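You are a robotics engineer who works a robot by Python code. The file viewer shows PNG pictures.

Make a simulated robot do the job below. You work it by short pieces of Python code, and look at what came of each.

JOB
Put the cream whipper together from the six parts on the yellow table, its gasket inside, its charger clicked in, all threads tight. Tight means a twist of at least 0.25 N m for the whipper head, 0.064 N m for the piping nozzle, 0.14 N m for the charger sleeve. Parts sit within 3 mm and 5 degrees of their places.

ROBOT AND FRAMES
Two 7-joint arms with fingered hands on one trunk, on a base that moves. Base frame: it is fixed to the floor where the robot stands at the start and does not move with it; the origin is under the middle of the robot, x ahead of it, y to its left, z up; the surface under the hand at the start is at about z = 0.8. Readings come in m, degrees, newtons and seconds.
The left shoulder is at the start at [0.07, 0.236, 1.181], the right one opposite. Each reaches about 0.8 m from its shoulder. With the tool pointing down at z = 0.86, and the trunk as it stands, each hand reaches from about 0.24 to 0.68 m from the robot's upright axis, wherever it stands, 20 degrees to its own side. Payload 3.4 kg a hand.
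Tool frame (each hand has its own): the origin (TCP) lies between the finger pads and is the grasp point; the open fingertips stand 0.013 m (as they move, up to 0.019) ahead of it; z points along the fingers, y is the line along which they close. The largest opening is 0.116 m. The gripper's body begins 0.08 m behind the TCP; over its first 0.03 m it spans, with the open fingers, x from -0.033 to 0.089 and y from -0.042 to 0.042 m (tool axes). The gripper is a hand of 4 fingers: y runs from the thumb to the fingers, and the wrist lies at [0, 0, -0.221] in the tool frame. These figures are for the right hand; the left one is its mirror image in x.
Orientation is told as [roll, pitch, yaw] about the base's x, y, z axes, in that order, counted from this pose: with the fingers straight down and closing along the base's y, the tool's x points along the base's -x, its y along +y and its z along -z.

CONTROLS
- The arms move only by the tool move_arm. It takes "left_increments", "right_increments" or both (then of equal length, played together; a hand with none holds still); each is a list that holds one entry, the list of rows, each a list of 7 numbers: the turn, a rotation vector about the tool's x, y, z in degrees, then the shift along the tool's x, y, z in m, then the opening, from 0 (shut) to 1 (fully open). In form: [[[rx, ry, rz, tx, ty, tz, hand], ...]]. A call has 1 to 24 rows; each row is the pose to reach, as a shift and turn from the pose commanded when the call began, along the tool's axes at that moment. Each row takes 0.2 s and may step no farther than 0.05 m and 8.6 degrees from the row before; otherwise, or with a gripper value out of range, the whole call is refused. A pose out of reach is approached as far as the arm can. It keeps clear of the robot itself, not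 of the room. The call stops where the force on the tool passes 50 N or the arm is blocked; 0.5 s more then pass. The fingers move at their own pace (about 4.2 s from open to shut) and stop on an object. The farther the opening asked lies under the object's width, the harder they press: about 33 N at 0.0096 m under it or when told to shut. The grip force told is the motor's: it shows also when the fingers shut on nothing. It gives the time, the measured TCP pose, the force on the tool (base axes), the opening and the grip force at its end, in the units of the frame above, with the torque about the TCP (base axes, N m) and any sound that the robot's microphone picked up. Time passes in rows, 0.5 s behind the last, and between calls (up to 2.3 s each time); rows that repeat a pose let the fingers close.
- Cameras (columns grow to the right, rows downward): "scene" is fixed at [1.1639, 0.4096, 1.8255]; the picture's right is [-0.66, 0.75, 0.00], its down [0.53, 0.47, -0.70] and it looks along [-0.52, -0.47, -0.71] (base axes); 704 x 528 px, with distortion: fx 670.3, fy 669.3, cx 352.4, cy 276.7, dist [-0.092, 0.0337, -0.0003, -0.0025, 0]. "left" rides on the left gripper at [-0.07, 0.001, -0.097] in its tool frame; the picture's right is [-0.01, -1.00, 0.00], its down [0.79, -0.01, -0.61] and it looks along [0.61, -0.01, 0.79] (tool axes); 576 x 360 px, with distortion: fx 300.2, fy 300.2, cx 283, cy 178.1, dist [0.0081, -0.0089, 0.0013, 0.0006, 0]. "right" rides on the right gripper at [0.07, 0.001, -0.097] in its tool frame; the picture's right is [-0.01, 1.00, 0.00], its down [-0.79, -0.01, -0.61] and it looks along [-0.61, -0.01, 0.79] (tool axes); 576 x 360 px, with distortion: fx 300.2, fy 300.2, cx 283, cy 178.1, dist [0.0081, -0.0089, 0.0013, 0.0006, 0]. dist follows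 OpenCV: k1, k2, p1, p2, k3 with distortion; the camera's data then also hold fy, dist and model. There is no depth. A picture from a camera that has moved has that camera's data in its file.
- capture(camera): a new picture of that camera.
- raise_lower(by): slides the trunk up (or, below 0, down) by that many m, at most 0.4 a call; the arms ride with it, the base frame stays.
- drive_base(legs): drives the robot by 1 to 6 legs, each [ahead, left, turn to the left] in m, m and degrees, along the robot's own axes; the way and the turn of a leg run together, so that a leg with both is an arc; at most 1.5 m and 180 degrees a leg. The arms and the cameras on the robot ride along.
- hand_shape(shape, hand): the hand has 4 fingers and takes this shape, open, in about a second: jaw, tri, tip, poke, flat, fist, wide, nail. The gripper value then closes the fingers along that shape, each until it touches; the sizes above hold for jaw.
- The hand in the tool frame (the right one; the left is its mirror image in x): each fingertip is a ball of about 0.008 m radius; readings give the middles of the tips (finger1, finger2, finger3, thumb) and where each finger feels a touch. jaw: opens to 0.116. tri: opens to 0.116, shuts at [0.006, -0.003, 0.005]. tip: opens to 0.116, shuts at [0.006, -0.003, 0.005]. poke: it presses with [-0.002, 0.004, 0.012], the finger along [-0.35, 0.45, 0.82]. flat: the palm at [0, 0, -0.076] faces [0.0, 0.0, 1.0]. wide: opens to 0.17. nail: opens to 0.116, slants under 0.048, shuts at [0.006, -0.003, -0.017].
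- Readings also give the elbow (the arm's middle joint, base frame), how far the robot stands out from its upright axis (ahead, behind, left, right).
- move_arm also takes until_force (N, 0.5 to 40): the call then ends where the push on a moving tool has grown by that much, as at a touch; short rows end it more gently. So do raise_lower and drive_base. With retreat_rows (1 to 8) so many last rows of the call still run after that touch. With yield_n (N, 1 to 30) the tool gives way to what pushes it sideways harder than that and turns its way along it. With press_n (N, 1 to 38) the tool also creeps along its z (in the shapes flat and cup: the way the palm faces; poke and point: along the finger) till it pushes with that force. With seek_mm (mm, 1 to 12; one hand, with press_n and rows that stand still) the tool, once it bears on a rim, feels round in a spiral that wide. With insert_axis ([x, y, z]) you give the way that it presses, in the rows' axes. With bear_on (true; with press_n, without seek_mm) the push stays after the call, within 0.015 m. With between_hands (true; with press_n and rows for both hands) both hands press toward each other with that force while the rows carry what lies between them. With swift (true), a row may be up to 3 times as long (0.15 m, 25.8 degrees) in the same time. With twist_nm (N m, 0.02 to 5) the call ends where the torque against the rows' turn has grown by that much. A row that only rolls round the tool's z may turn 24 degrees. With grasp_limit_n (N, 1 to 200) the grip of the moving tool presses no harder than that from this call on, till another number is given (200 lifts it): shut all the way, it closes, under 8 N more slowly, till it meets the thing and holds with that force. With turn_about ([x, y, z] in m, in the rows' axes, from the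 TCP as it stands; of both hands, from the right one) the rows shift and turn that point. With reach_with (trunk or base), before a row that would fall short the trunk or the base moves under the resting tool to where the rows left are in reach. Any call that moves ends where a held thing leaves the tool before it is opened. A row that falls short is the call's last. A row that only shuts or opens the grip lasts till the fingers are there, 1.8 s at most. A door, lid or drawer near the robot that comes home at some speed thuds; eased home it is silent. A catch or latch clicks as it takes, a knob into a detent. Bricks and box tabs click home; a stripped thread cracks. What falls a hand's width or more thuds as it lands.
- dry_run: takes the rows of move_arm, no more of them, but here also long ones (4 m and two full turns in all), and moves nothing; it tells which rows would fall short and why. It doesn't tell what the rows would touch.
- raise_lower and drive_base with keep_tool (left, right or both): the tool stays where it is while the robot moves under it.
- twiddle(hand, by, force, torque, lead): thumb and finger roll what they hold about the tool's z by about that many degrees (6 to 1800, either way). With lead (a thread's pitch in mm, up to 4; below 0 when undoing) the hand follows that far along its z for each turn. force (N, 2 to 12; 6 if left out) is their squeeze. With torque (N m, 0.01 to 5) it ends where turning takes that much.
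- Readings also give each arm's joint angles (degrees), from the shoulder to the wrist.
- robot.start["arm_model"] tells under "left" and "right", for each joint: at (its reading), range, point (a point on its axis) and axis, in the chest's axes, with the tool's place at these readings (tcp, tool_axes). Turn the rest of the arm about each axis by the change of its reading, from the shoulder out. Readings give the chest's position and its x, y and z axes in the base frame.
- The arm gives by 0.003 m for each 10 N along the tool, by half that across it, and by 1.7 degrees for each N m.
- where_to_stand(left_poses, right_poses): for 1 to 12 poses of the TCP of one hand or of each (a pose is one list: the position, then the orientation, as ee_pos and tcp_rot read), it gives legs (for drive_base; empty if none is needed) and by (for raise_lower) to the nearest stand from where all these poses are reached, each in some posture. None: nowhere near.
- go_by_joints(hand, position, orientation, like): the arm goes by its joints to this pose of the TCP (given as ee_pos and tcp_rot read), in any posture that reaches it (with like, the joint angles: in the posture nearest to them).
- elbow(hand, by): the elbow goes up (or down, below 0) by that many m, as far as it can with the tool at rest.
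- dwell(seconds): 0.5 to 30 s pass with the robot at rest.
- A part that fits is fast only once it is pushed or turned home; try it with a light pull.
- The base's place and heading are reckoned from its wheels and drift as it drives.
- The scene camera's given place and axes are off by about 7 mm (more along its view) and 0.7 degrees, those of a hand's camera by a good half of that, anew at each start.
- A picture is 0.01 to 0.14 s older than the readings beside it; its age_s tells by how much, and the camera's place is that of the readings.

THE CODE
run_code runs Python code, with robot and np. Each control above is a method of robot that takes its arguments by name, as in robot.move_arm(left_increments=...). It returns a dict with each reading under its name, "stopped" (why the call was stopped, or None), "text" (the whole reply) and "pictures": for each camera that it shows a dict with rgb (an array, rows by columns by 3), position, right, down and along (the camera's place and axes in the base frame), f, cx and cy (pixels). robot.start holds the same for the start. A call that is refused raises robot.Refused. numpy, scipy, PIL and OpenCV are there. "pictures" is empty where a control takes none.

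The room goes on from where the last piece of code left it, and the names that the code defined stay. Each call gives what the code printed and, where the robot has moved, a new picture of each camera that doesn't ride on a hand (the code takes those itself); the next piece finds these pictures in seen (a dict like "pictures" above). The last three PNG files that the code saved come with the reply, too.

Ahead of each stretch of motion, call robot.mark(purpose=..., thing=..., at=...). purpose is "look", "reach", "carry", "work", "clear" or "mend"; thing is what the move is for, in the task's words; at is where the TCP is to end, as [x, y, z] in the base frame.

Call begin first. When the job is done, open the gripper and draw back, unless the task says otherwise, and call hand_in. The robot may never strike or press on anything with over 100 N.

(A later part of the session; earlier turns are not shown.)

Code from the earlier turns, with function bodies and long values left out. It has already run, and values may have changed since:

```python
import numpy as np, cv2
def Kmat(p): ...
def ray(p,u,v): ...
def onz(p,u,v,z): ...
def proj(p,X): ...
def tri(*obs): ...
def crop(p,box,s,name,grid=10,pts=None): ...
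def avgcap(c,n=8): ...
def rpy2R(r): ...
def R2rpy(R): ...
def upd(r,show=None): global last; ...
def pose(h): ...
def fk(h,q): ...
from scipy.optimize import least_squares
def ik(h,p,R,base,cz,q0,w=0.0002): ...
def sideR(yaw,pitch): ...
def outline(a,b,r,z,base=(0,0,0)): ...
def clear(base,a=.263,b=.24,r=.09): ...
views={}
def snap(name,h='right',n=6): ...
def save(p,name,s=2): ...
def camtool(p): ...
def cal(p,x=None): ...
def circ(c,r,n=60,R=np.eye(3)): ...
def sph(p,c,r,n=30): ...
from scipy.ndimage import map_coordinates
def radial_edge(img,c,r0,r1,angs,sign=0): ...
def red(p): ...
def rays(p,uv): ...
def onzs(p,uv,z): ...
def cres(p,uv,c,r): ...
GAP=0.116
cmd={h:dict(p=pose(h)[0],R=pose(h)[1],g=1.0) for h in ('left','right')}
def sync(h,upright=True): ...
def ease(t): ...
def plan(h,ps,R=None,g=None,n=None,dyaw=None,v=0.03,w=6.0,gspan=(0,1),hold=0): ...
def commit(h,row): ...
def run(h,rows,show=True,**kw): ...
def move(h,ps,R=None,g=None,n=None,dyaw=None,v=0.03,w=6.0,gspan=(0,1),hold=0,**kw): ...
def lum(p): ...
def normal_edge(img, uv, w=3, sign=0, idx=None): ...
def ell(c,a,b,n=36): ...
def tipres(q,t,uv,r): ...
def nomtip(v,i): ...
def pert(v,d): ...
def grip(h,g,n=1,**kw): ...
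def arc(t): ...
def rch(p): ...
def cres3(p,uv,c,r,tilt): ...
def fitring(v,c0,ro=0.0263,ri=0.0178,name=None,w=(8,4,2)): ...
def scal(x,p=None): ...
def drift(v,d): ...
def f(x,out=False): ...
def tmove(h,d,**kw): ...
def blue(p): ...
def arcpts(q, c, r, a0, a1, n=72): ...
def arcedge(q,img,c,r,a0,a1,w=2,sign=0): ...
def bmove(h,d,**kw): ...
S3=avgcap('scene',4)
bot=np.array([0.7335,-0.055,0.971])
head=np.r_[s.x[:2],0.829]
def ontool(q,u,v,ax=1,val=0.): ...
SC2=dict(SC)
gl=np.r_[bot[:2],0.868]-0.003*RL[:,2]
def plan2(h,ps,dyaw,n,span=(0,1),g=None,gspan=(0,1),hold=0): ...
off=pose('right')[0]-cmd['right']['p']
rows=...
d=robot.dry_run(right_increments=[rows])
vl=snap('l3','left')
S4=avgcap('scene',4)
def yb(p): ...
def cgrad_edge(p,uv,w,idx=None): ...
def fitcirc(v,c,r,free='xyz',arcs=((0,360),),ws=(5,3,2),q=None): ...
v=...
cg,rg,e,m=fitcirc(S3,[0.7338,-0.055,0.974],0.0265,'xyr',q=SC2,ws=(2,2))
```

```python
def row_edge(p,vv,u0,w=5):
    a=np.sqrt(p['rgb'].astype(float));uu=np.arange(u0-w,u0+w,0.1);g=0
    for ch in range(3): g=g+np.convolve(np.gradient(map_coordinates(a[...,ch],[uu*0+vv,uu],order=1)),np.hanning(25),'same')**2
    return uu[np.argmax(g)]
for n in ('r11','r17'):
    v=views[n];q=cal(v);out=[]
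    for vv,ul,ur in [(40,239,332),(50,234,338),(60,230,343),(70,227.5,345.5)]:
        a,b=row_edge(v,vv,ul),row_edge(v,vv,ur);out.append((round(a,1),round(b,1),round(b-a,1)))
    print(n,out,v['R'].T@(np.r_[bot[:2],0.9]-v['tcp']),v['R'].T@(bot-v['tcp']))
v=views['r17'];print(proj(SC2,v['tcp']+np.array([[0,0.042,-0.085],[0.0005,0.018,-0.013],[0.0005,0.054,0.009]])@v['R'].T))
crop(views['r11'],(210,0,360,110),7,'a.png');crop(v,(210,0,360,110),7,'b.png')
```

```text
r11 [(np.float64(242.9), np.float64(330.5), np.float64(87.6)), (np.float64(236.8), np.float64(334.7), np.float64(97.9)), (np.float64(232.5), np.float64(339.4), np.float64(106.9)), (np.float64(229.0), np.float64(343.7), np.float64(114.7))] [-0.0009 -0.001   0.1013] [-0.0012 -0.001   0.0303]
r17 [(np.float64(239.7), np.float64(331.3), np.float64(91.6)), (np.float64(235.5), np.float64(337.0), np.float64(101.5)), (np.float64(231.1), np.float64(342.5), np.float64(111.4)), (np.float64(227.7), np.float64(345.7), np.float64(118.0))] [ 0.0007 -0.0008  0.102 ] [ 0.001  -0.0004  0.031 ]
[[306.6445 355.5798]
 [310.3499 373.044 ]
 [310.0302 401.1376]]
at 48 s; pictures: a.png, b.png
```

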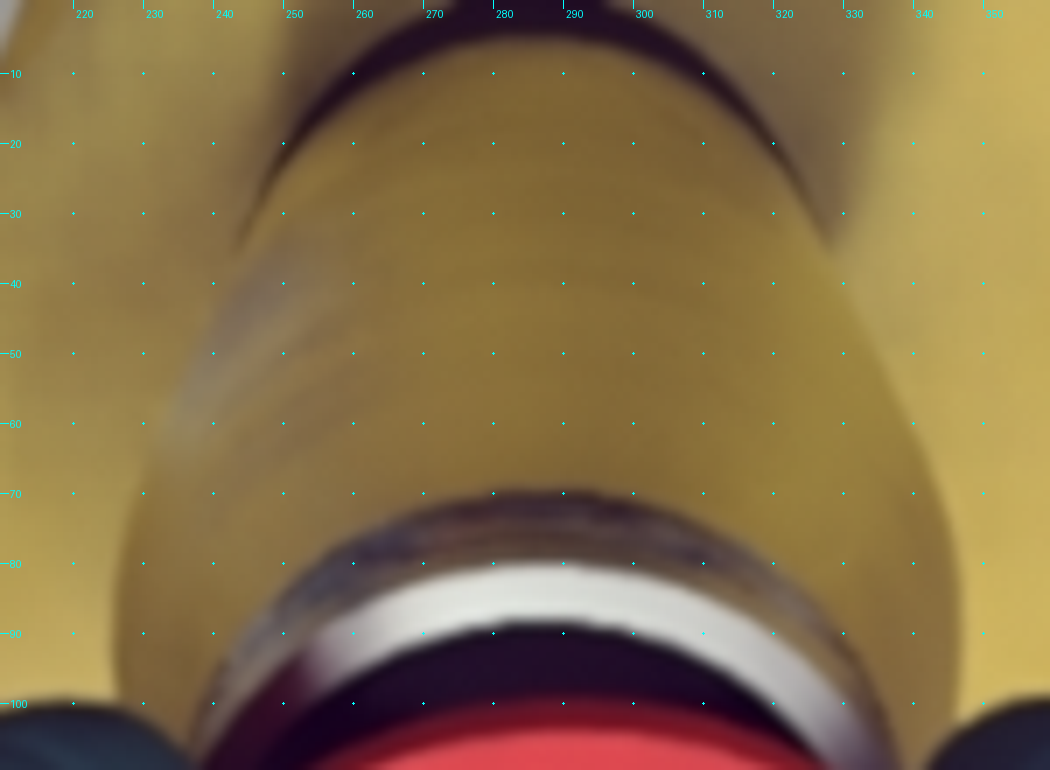

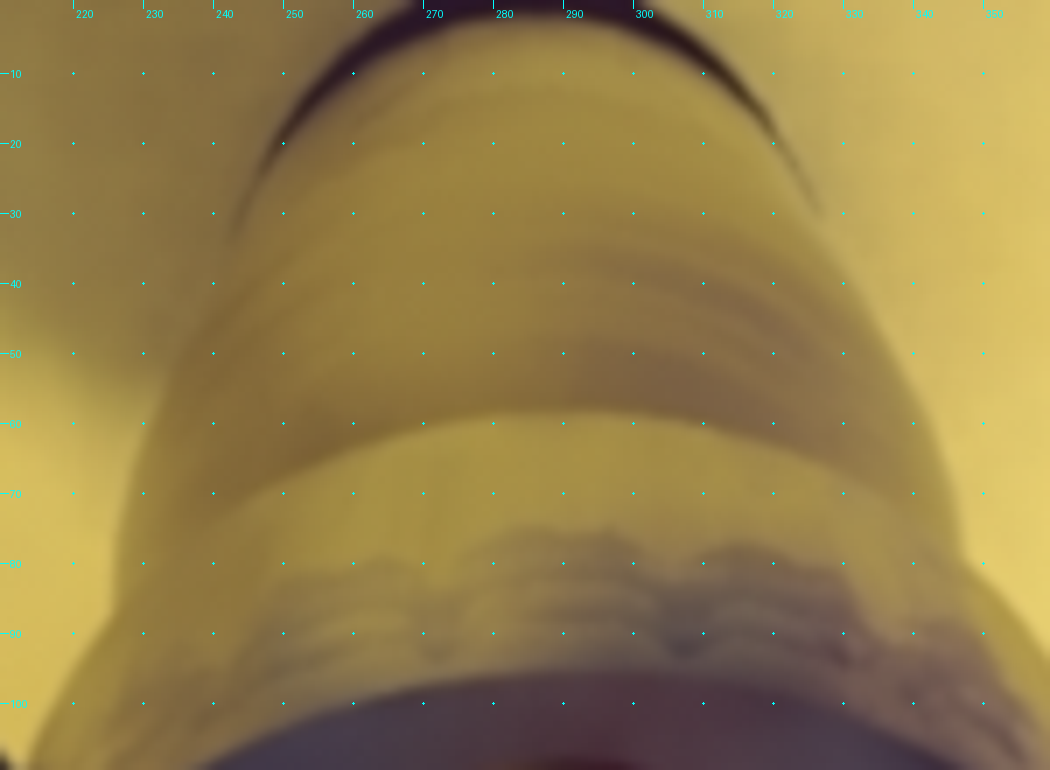

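```python
r=tmove('right',[[0.0007,-0.0005,0.005],[0.0007,-0.0005,0.027]],n=12,until_force=4)
def look(tag):
    v=snap('r'+tag,n=4);vl=snap('l'+tag,'left',n=4);S=avgcap('scene',4);views['s'+tag]=S
    crop(v,(140,20,440,280),4,'a.png',grid=20);crop(vl,(210,160,360,260),7,'b.png');crop(S,(260,310,370,420),9,'c.png');return v,vl,S
v,vl,S=look('18')
```

```text
t: 49.8
right_ee_pos: [0.7331, -0.0541, 0.9923]
right_tcp_rot: [0.3, 0.3, -48.1]
right_contact_force: [0.3, 0.1, -1.9]
right_ft_torque: [-0.01, 0.04, -0.01]
right_finger_gap: 0.0559
right_grip_force: 18.1
right_shape: jaw
right_fingertips: [[0.0191, 0.0367, 0.0051], [-0.0191, 0.0367, 0.0041], [-0.0195, -0.0351, 0.0041], [0.019, -0.0365, 0.0044]]
right_touch: [[0.0159, 0.0331, 0.0042], [-0.0161, 0.0311, 0.0045], [-0.0168, -0.0309, 0.004], [0.0161, -0.032, 0.0045]]
right_joint angles: [91.9, 33.6, -86.3, 70.9, -90.1, 94.4, -157.5]
right_elbow: [0.5709, -0.3182, 1.1887]
right joints allow a turn about the tool's z of: [330.0, -10.0]
trunk travel left (down, up): [-0.685, 0.255]
robot x, y, heading: [0.1295, -0.137, 27.1]
chest position: [0.1316, -0.1369, 1.1787]
stopped in row 8 (right hand): the force on the tool changed by as much as was asked; the commanded pose now lies on the row's line, as far along as the tool got
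stopped: stopped in row 8 (right hand): the force on the tool changed by as much as was asked; the commanded pose now lies on the row's line, as far along as the tool got
at 50 s; pictures: scene, a.png, b.png, c.png
```

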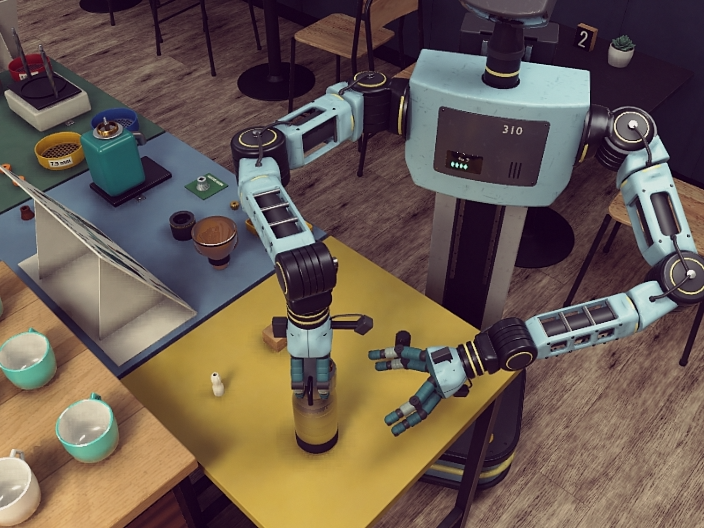

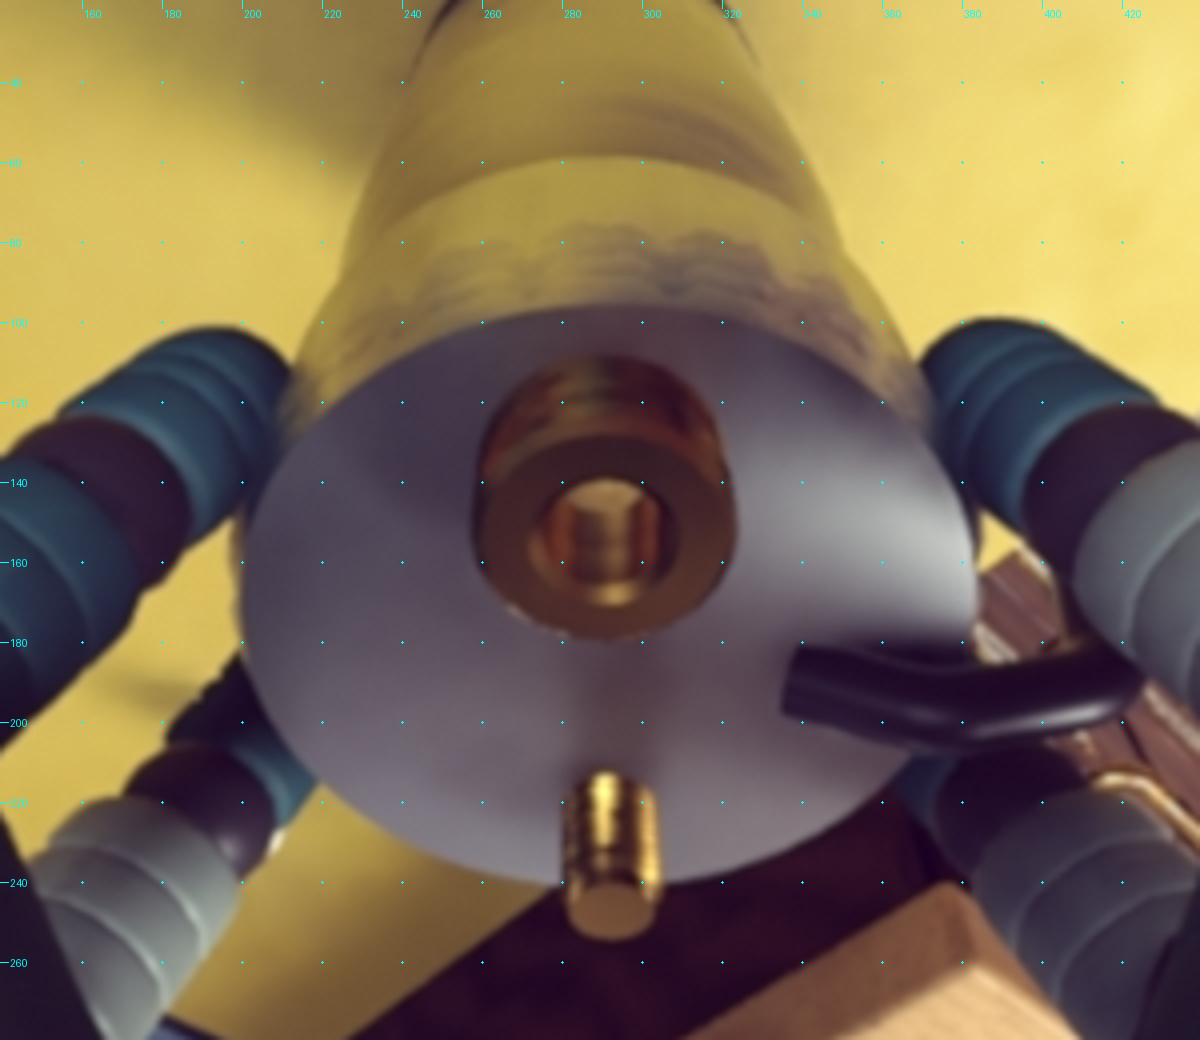

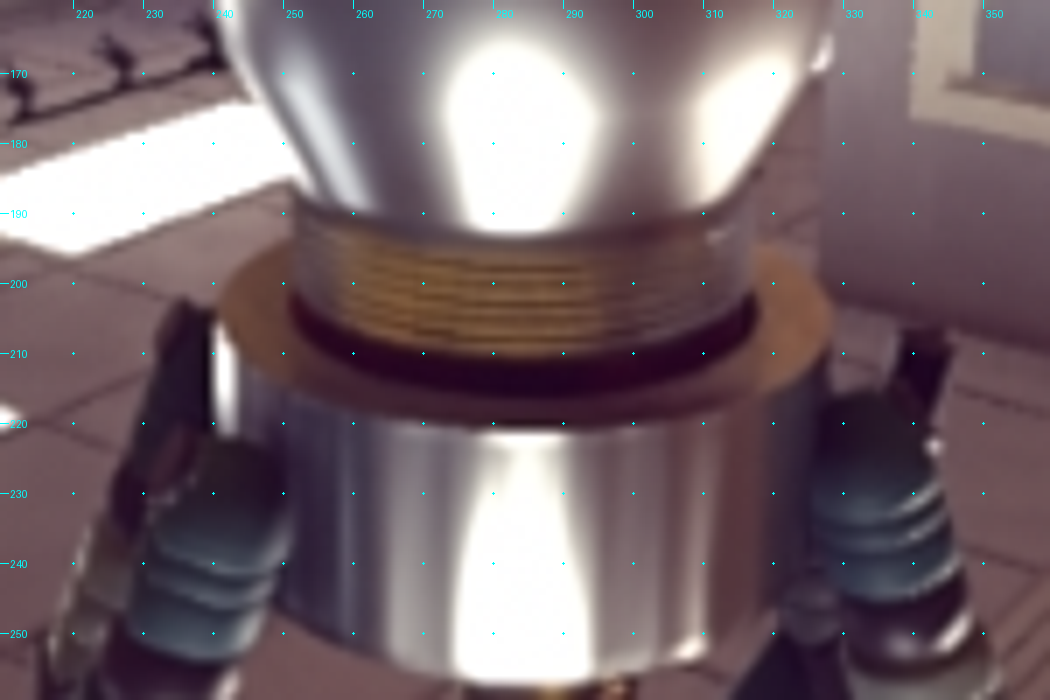

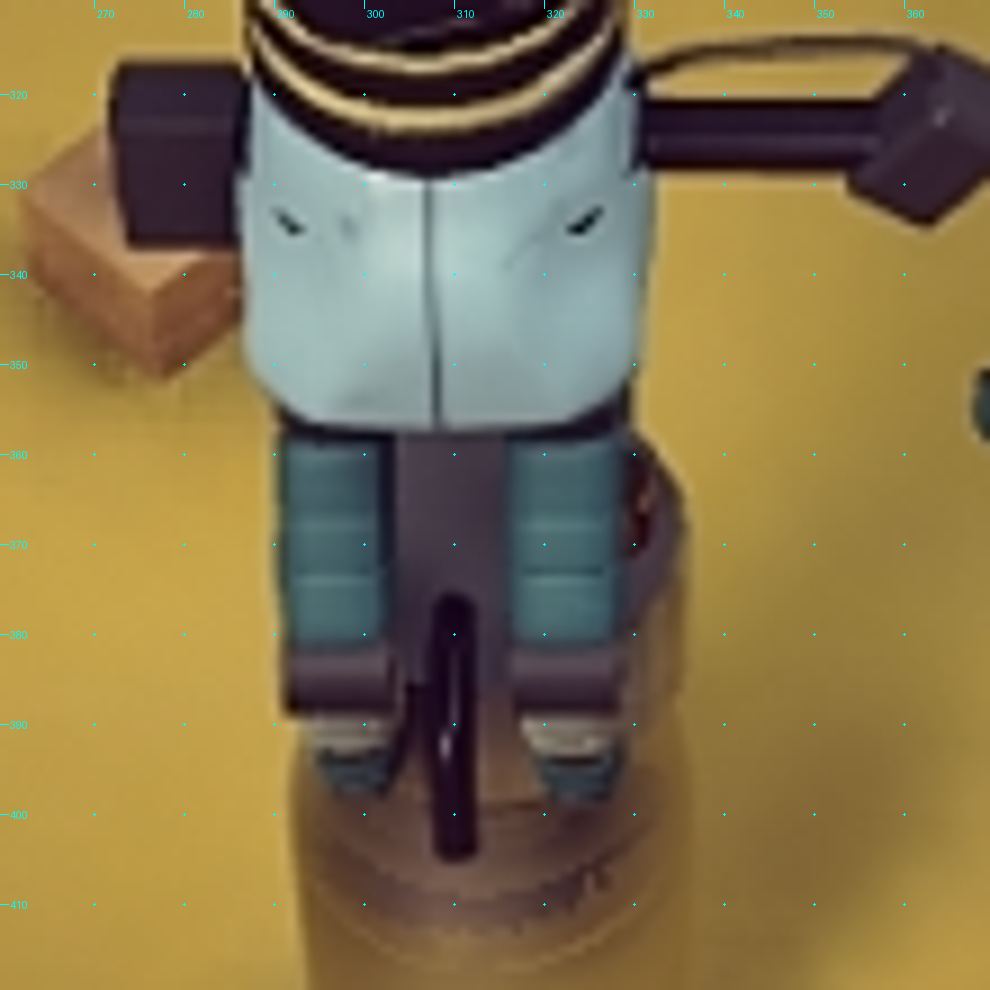

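```python
def axis_d(q,uv,c):
    d=rays(q,uv)[:,:2];d/=np.linalg.norm(d,axis=1)[:,None];w=np.array(c[:2])-q['position'][:2];return np.abs(d[:,0]*w[1]-d[:,1]*w[0])
def sil(q,c,r,z):
    w=np.array(c[:2])-q['position'][:2];L=np.linalg.norm(w);a=np.arctan2(w[1],w[0]);b=np.arcsin(r/L)
    return proj(q,[[*(q['position'][:2]+np.sqrt(L*L-r*r)*np.array([np.cos(a+s*b),np.sin(a+s*b)])),z] for s in(-1,1)])
def bottle_edges(v,zs=np.arange(0.86,0.906,0.005),r=0.0372,c=None):
    q=cal(v);E=[]
    for z in zs:
        for u,vv in sil(q,bot if c is None else c,r,z): E.append((row_edge(v,vv,u,4),vv))
    return np.array(E)
for n in ('r11','r12','r14','r17','r18'):
    v=views[n];q=cal(v);E=bottle_edges(v)
    s=least_squares(lambda x:(axis_d(q,E,x)-0.0372)*1000,bot[:2],loss='cauchy',f_scale=.2)
    print(n,np.median(axis_d(q,E,bot)).round(4),s.x,v['R'].T@(np.r_[s.x,0.973]-v['tcp']),np.median(np.abs(s.fun)).round(2))
crop(v,(210,0,360,110),7,'b.png',pts=E)
```

```text
r11 0.037 [ 0.7338 -0.0549] [-0.0015 -0.001   0.0283] 0.21
r12 0.0369 [ 0.7339 -0.0542] [-0.0013  0.001   0.0079] 0.15
r14 0.0367 [ 0.7343 -0.0544] [-0.0012  0.0007  0.0055] 0.16
r17 0.037 [ 0.7332 -0.0551] [ 0.0012 -0.0007  0.029 ] 0.4
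r18 0.0372 [ 0.7336 -0.0544] [-0.0007  0.0001  0.0193] 0.11
at 50 s; pictures: b.png
```

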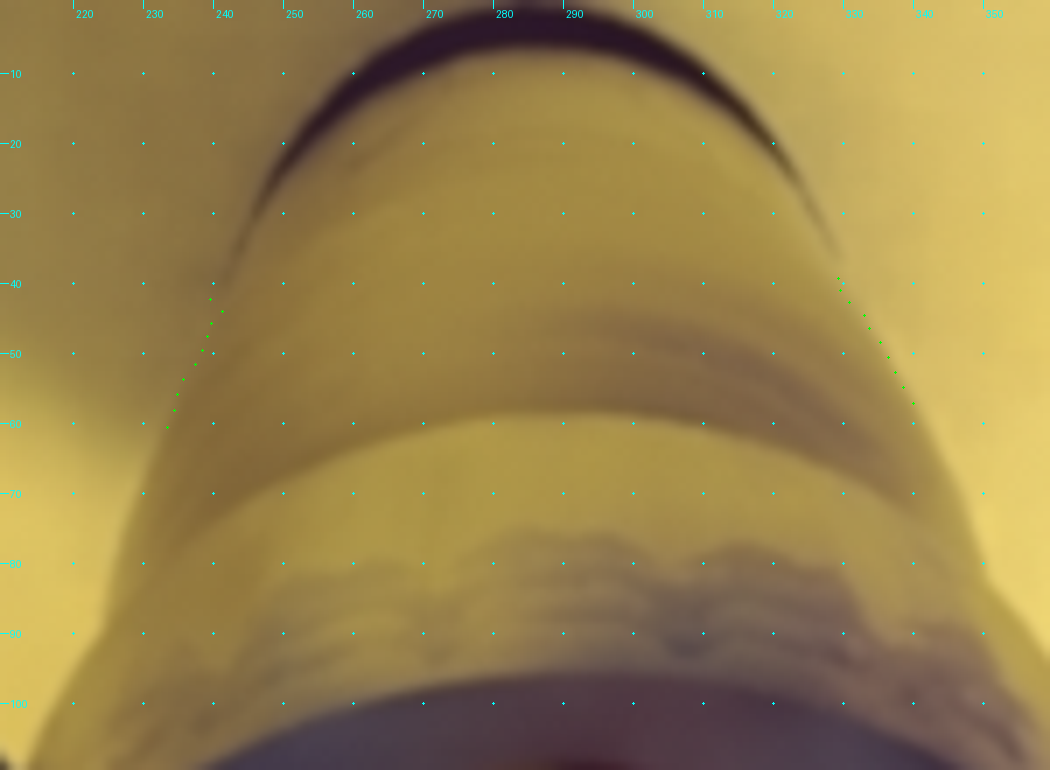

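```python
r=tmove('right',[[-0.0007,-0.0002,0.0],[-0.0007,-0.0002,0.016]],n=10,until_force=5)
v,vl,S=look('19')
```

```text
t: 52.3
right_ee_pos: [0.7336, -0.0555, 0.982]
right_tcp_rot: [0.3, 0.2, -48.1]
right_contact_force: [0.3, -0.6, 0.2]
right_ft_torque: [-0.11, 0.01, 0.0]
right_finger_gap: 0.0559
right_grip_force: 17.9
right_shape: jaw
right_fingertips: [[0.0191, 0.0367, 0.0051], [-0.0191, 0.0367, 0.0041], [-0.0195, -0.0351, 0.0041], [0.019, -0.0365, 0.0044]]
right_touch: [[0.0162, 0.0326, 0.0053], [-0.0163, 0.032, 0.0038], [-0.0161, -0.0309, 0.0041], [0.0163, -0.0321, 0.004]]
right_joint angles: [91.0, 33.6, -86.6, 70.8, -90.6, 93.6, -157.6]
right_elbow: [0.5724, -0.3193, 1.1869]
right joints allow a turn about the tool's z of: [330.0, -10.0]
trunk travel left (down, up): [-0.686, 0.254]
robot x, y, heading: [0.1295, -0.137, 27.1]
chest position: [0.1317, -0.1371, 1.1786]
stopped in row 10 (right hand): the force on the tool changed by as much as was asked; the commanded pose now lies on the row's line, as far along as the tool got
stopped: stopped in row 10 (right hand): the force on the tool changed by as much as was asked; the commanded pose now lies on the row's line, as far along as the tool got
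at 52 s; pictures: scene, a.png, b.png, c.png
```

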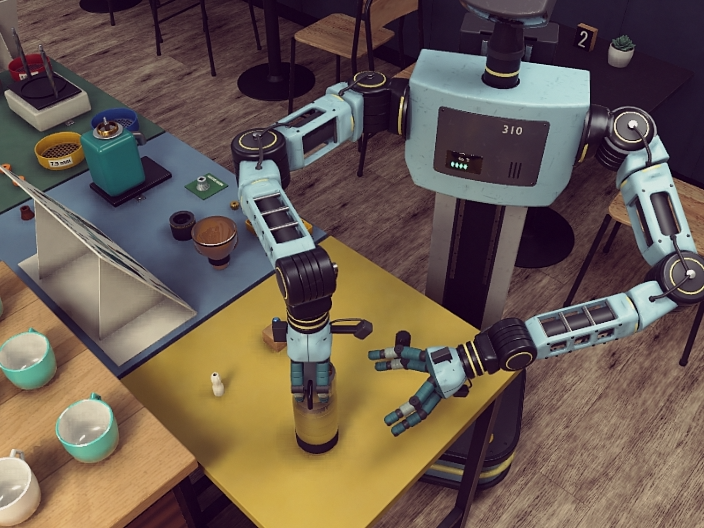

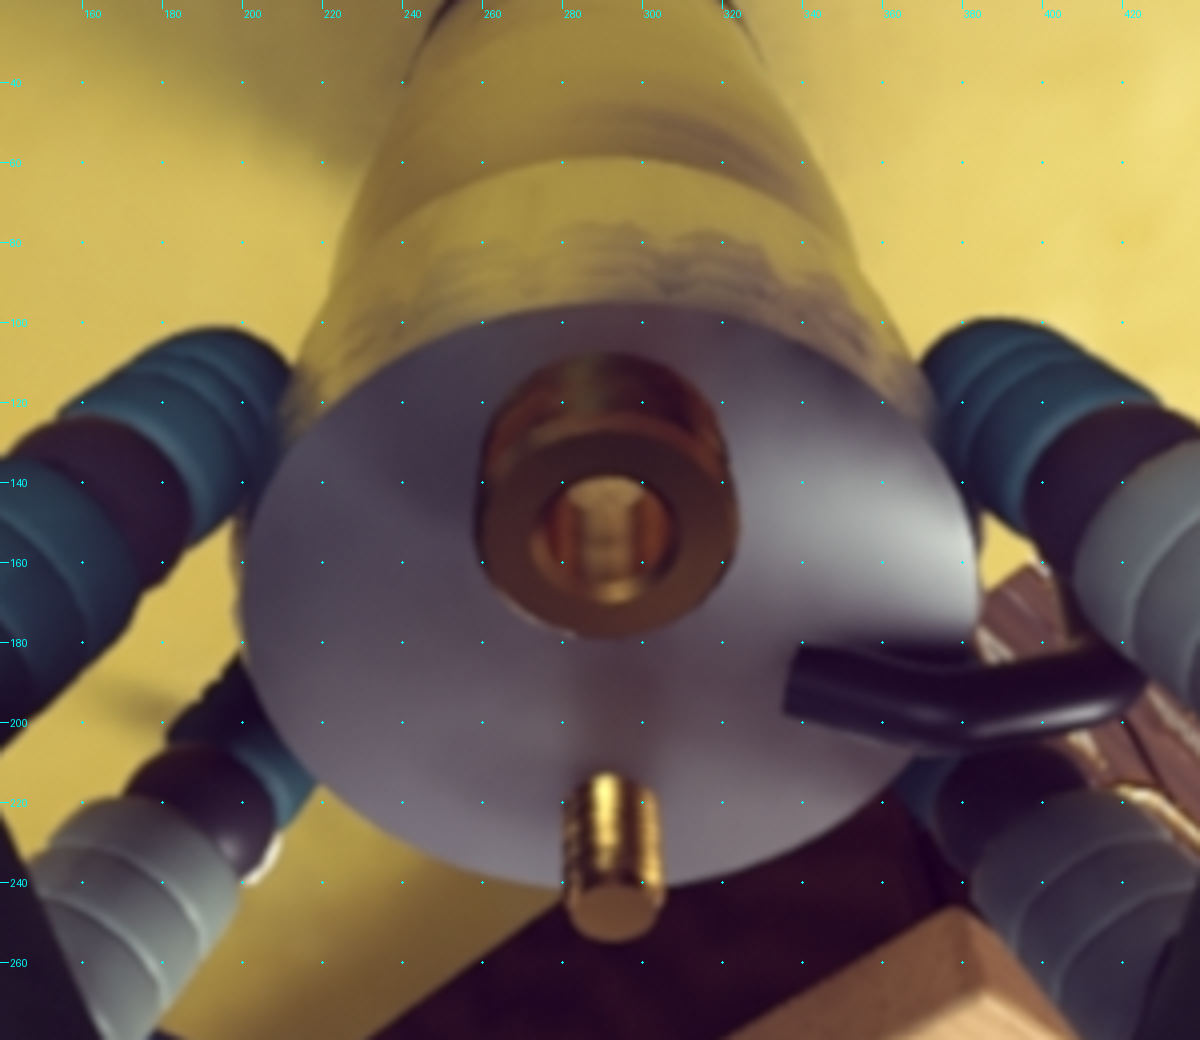

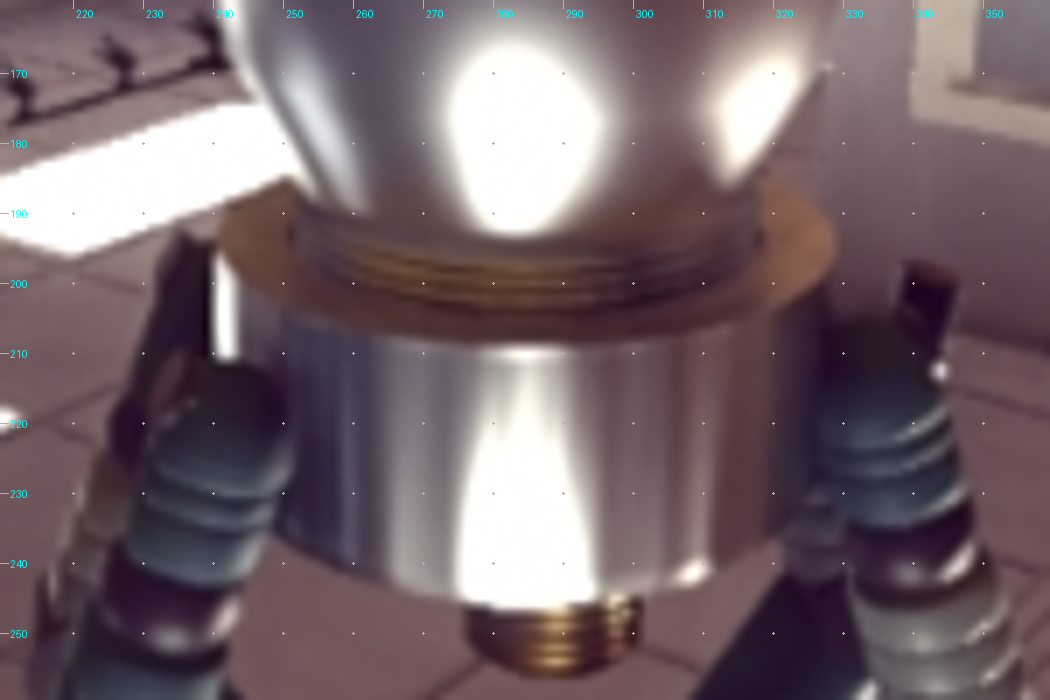

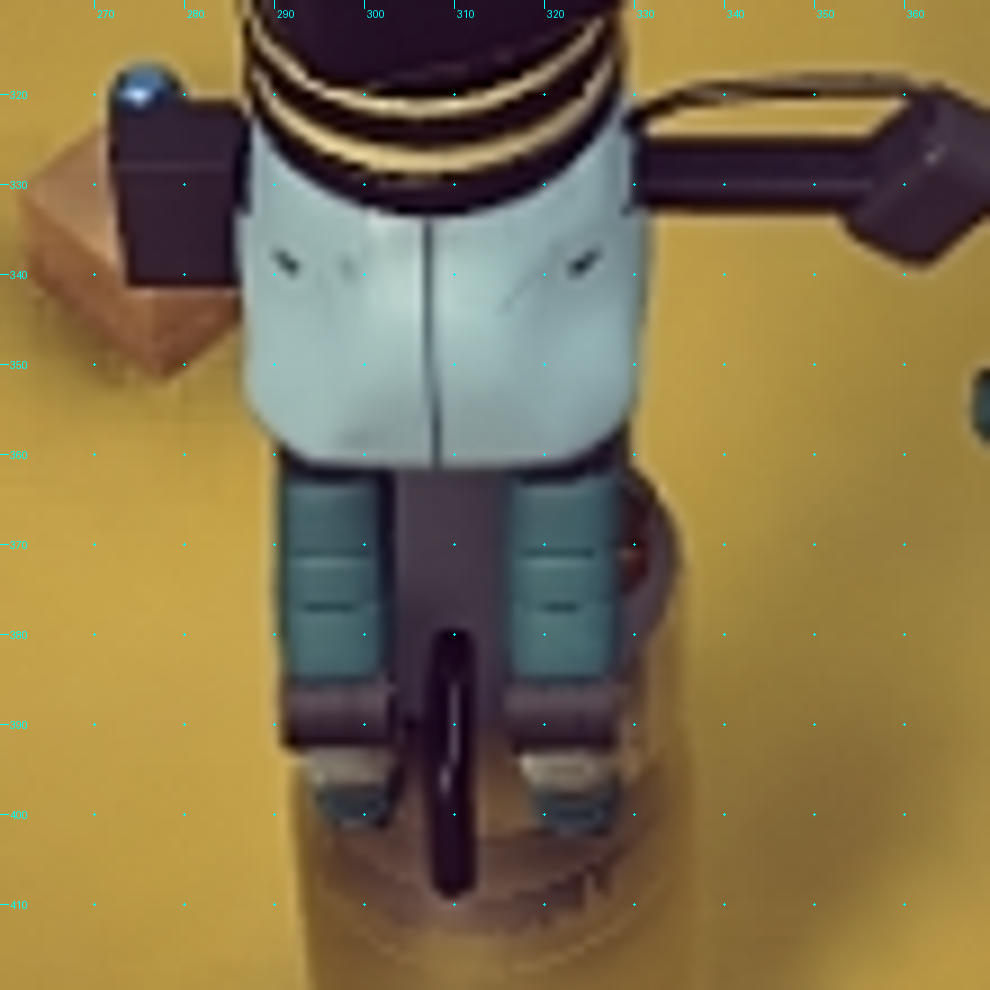

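```python
robot.mark(purpose='reach',thing='whipper bottle',at=[float(x) for x in gl])
d=gl-pose('left')[0];print(d,cmd['left']['p']-pose('left')[0])
r=move('left',gl,g=0.092/GAP,n=8,gspan=(0.45,1))
vl=snap('l20','left',n=2);save(vl,'a.png')
print(pose('left')[1].T@(np.r_[bot[:2],0.868]-pose('left')[0]))
```

```text
[ 0.0936 -0.0723 -0.044 ] [ 0.001   0.0001 -0.0012]
t: 55.5
left_ee_pos: [0.7301, -0.0533, 0.8699]
left_tcp_rot: [-0.3, 69.7, 141.7]
left_contact_force: [-0.3, 0.1, 0.3]
left_ft_torque: [0.0, 0.01, 0.03]
left_finger_gap: 0.0911
left_grip_force: 0.0
left_shape: jaw
left_fingertips: [[-0.0192, 0.054, 0.0046], [0.0192, 0.0535, 0.005], [0.0181, -0.054, 0.0056], [-0.0184, -0.0539, 0.0038]]
left_joint angles: [77.5, -1.9, -120.4, 57.4, -102.1, -12.2, 105.6]
left_elbow: [0.3319, 0.1917, 1.1062]
left joints allow a turn about the tool's z of: [320.0, -60.0]
trunk travel left (down, up): [-0.686, 0.254]
robot x, y, heading: [0.1295, -0.137, 27.1]
chest position: [0.1322, -0.1372, 1.1786]
[-0.0005 -0.0008  0.0042]
at 55 s; pictures: scene, a.png
```

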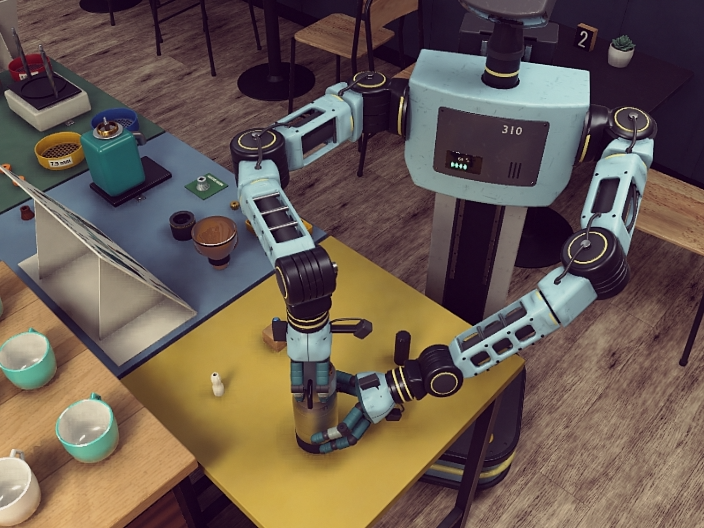

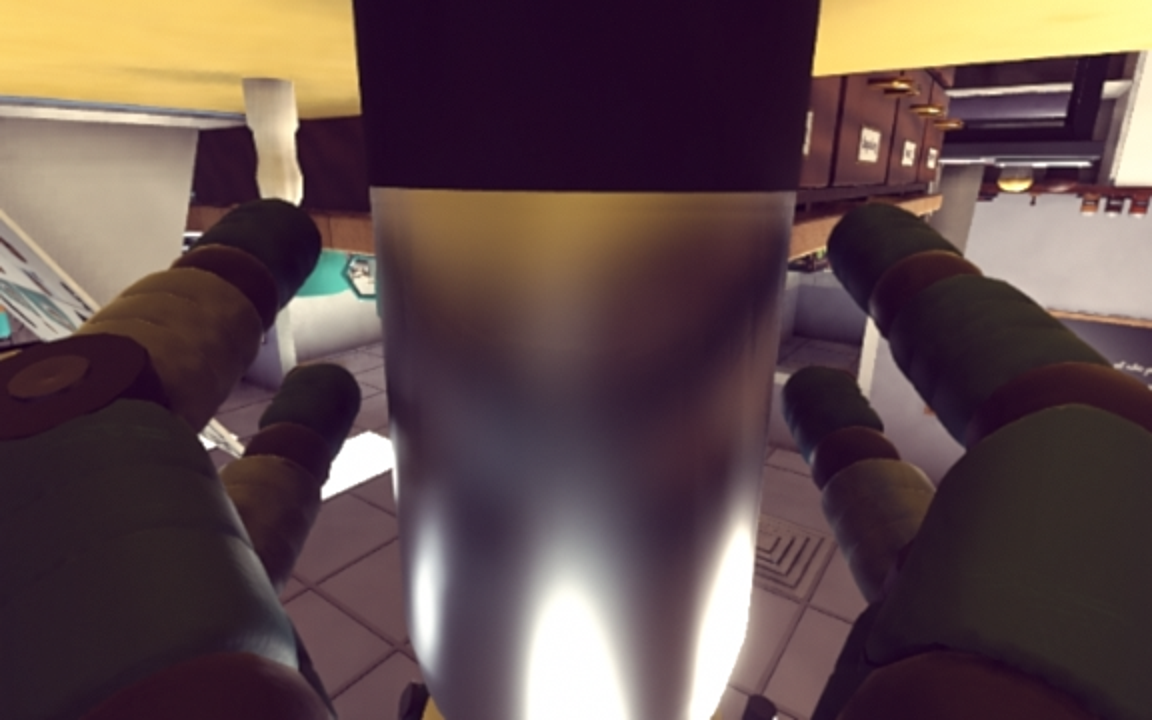

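```python
rows=[[0,0,0,0,-0.0007,0,0.086/GAP],[0,0,0,0,-0.0014,0,0.081/GAP],[0,0,0,0,-0.0014,0,0.062/GAP]]
r=upd(robot.move_arm(left_increments=[rows],grasp_limit_n=20),'both');commit('left',rows[-1])
```

```text
t: 58.1
left_ee_pos: [0.732, -0.0533, 0.8692]
left_tcp_rot: [-0.6, 69.6, 141.7]
left_contact_force: [0.4, -0.7, -0.4]
left_ft_torque: [0.04, 0.03, 0.02]
left_finger_gap: 0.0655
left_grip_force: 13.1
left_shape: jaw
left_fingertips: [[-0.019, 0.0417, 0.0056], [0.0192, 0.0416, 0.0044], [0.0193, -0.0403, 0.0045], [-0.0191, -0.0407, 0.0034]]
left_touch: [[-0.0179, 0.0361, 0.0054], [0.0175, 0.0371, 0.0011], [0.0181, -0.0353, 0.0045], [-0.0177, -0.0356, 0.005]]
left_joint angles: [77.9, -2.1, -121.1, 57.0, -102.4, -12.5, 106.7]
left_elbow: [0.3331, 0.1956, 1.1082]
right_ee_pos: [0.7332, -0.056, 0.9821]
right_tcp_rot: [0.4, 0.1, -48.1]
right_contact_force: [1.2, 0.8, -0.8]
right_ft_torque: [-0.08, -0.01, -0.01]
right_finger_gap: 0.0559
right_grip_force: 18.2
right_shape: jaw
right_fingertips: [[0.0191, 0.0367, 0.0051], [-0.0191, 0.0367, 0.0041], [-0.0195, -0.0351, 0.0041], [0.019, -0.0365, 0.0044]]
right_touch: [[0.016, 0.0332, 0.0047], [-0.016, 0.0313, 0.0035], [-0.0151, -0.0307, 0.0046], [0.0165, -0.0318, 0.0038]]
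right_joint angles: [91.0, 33.8, -86.5, 71.3, -90.6, 93.5, -157.3]
right_elbow: [0.5706, -0.3194, 1.1828]
left joints allow a turn about the tool's z of: [320.0, -60.0]
trunk travel left (down, up): [-0.686, 0.254]
robot x, y, heading: [0.1295, -0.137, 27.1]
chest position: [0.1322, -0.1374, 1.1786]
at 58 s; pictures: scene
```

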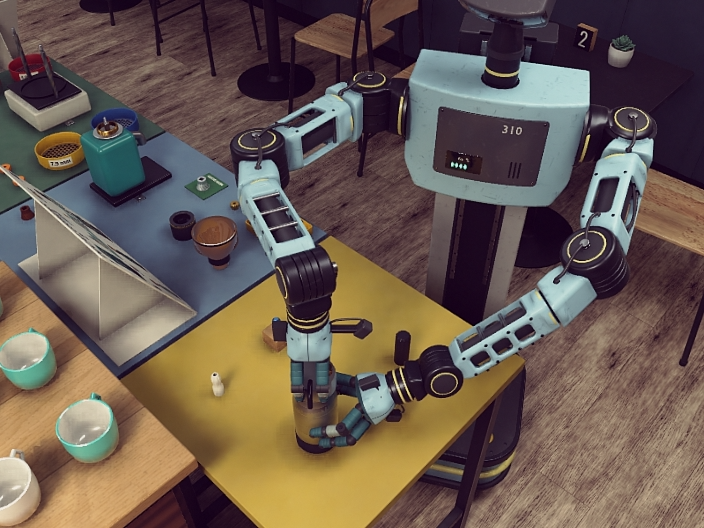

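```python
def spin(h,deg,n,g=None,**kw):
    g=cmd[h]['g'] if g is None else g
    rows=[[0,0,deg*(i+1)/n,0,0,0,g] for i in range(n)]
    r=upd(robot.move_arm(**{h+'_increments':[rows]},**kw));commit(h,rows[-1])
    if r['stopped'] or 'press_n' in kw: sync(h)
    brief(r);return r
def brief(r):
    print('\n'.join(l for l in r['text'].split('\n') if not l.startswith(('left_finger','left_shape','left_touch','left_joint','left_elbow','left joints','right_elbow','right_shape','chest','stands','trunk','robot x'))))
robot.mark(purpose='work',thing='whipper head',at=[0.7333,-0.0558,0.978])
r=spin('right',318,24,press_n=3,twist_nm=0.15,grasp_limit_n=9)
v,vl,S=look('21');save(vl,'b.png')
```

```text
t: 63.6
left_ee_pos: [0.7317, -0.0535, 0.8692]
left_tcp_rot: [-0.6, 69.7, 141.4]
left_contact_force: [-1.4, -2.0, 0.5]
left_ft_torque: [0.09, 0.05, -0.03]
left_grip_force: 13.0
right_ee_pos: [0.7342, -0.0561, 0.9811]
right_tcp_rot: [0.4, -0.3, -6.0]
right_contact_force: [0.7, 1.5, 0.9]
right_ft_torque: [-0.04, -0.01, 0.06]
right_finger_gap: 0.0573
right_grip_force: 9.0
right_fingertips: [[0.019, 0.0374, 0.0048], [-0.0193, 0.0362, 0.0051], [-0.0195, -0.0364, 0.0053], [0.0182, -0.0371, 0.0037]]
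right_touch: [[0.0145, 0.0337, 0.0054], [-0.0167, 0.0314, 0.0056], [-0.0156, -0.0305, 0.0048], [0.0152, -0.032, 0.0038]]
right_joint angles: [87.5, 33.4, -81.1, 71.2, -94.7, 96.0, 160.5]
right joints allow a turn about the tool's z of: [10.0, -330.0]
at 64 s; pictures: scene, a.png, c.png, b.png
```

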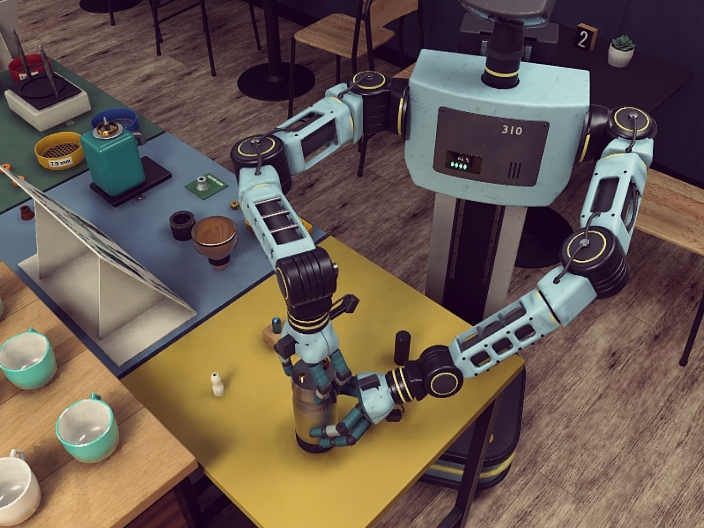

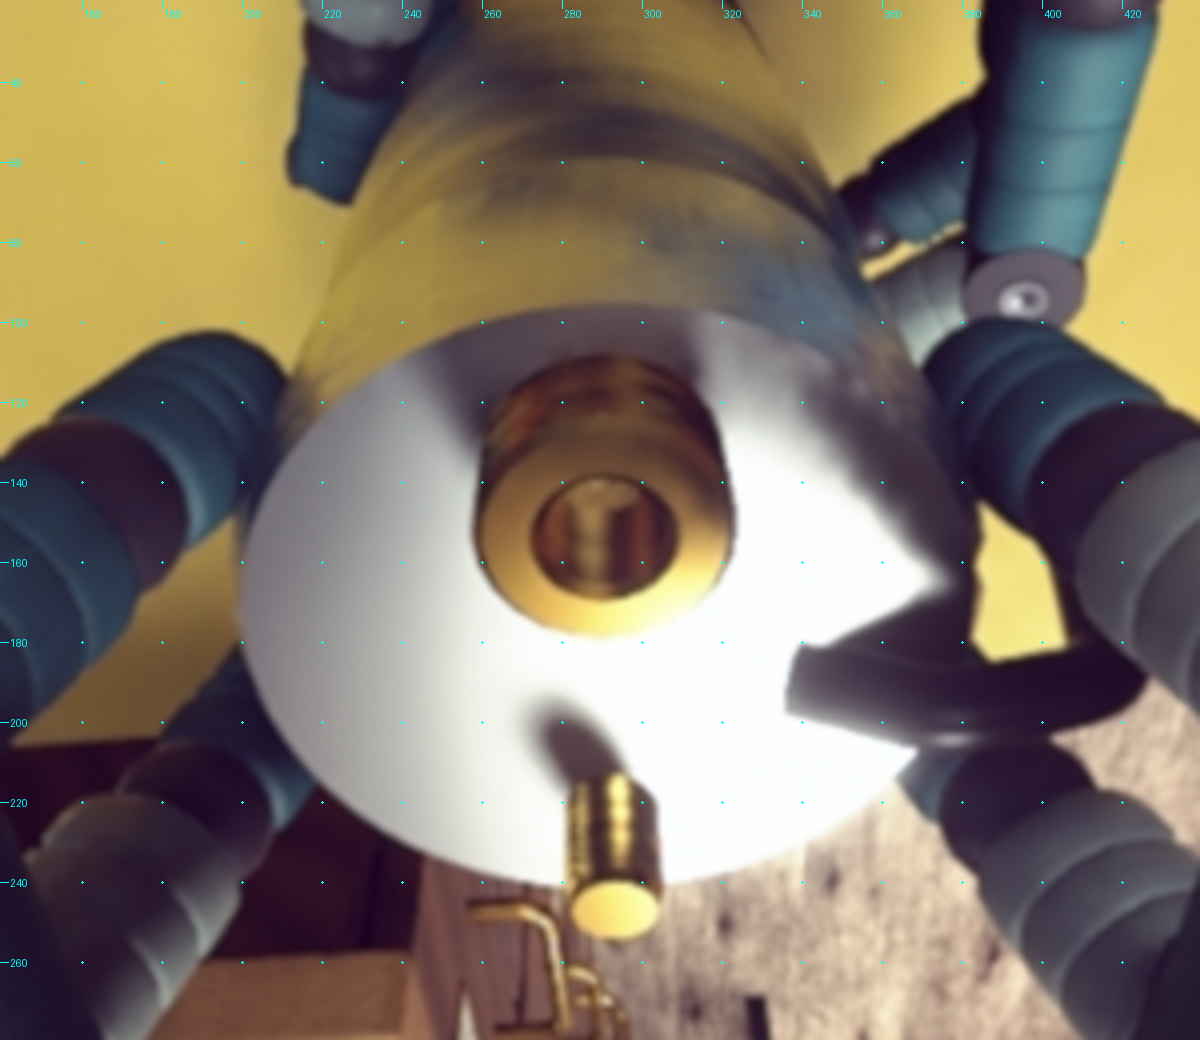

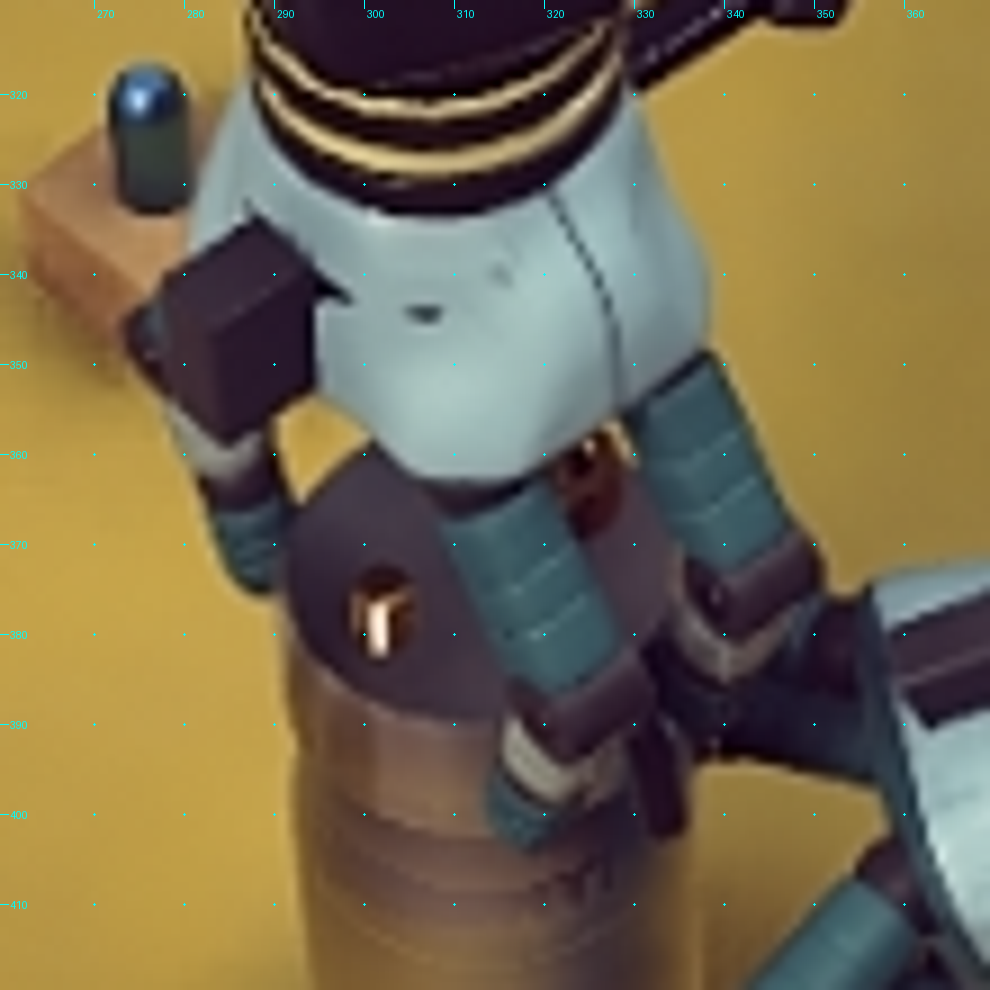

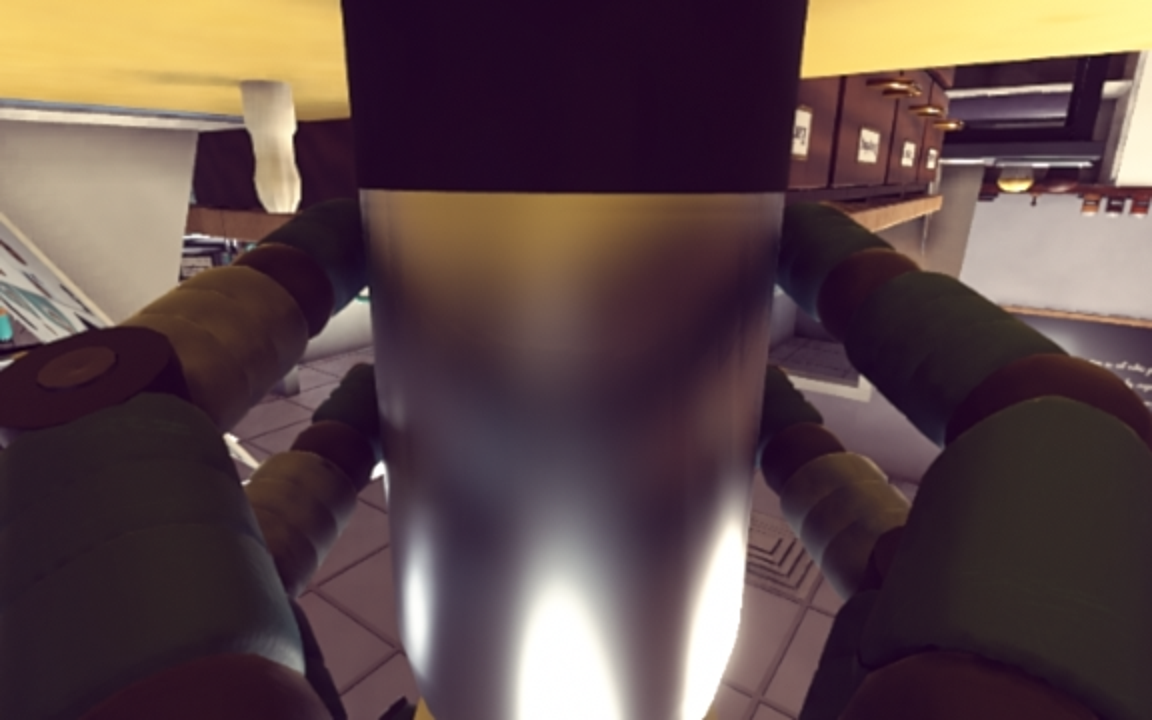

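```python
def regrip(deg,go,gc,lift,limit,d=(0,0,0)):
    rows=[[0,0,0,0,0,0,go]]
    if lift:
        for f_ in (0.3,0.8,1.0): rows.append([0,0,0,0,0,-lift*f_,go])
    n=int(np.ceil(deg/23.5))
    for i in range(n): rows.append([0,0,-deg*(i+1)/n,0,0,-lift,go])
    if lift:
        for f_ in (0.25,0.75,1.0): rows.append([0,0,-deg,d[0]*f_,d[1]*f_,-lift+(lift+d[2])*f_,go])
    rows.append(rows[-1][:6]+[gc])
    rows=[[float(x) for x in row] for row in rows]
    r=upd(robot.move_arm(right_increments=[rows],grasp_limit_n=limit));commit('right',rows[-1]);brief(r)
    if r['stopped']: sync('right')
    return r
def headfit(v):
    c,r_,e,m=fitcirc(v,v['tcp']+[0,0,0.01],0.0344);print('head top',c,v['R'].T@(c-v['tcp']),round(m,2));return c
headfit(views['r19']);headfit(views['r21'])
r=regrip(300,0.072/GAP,0.048/GAP,0.04,9)
v=snap('r22',n=3);headfit(v);crop(v,(140,20,440,280),4,'a.png',grid=20)
```

```text
head top [ 0.7337 -0.0545  0.9925] [ 0.0007  0.0008 -0.0104] 0.09
head top [ 0.7336 -0.0553  0.9916] [ 0.0007  0.0008 -0.0105] 0.09
t: 69.6
left_ee_pos: [0.7318, -0.0532, 0.8692]
left_tcp_rot: [-0.3, 69.6, 141.8]
left_contact_force: [-0.7, -0.2, -0.5]
left_ft_torque: [0.05, 0.07, -0.01]
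left_grip_force: 13.6
right_ee_pos: [0.7348, -0.055, 0.9801]
right_tcp_rot: [-0.2, 0.4, -65.5]
right_contact_force: [-1.1, 0.0, 0.5]
right_ft_torque: [0.03, 0.03, -0.01]
right_finger_gap: 0.0578
right_grip_force: 9.2
right_fingertips: [[0.019, 0.0374, 0.0048], [-0.0192, 0.0364, 0.0037], [-0.0188, -0.0363, 0.0034], [0.0195, -0.0384, 0.0033]]
right_touch: [[0.0158, 0.0331, 0.0049], [-0.0148, 0.0319, 0.0045], [-0.0161, -0.0296, 0.0034], [0.0165, -0.0323, 0.0042]]
right_joint angles: [88.1, 33.3, -82.2, 70.5, -93.6, 95.6, -140.4]
right joints allow a turn about the tool's z of: [310.0, -30.0]
head top [ 0.7343 -0.0533  0.991 ] [ 0.0019  0.0003 -0.0109] 0.13
at 70 s; pictures: scene, a.png
```

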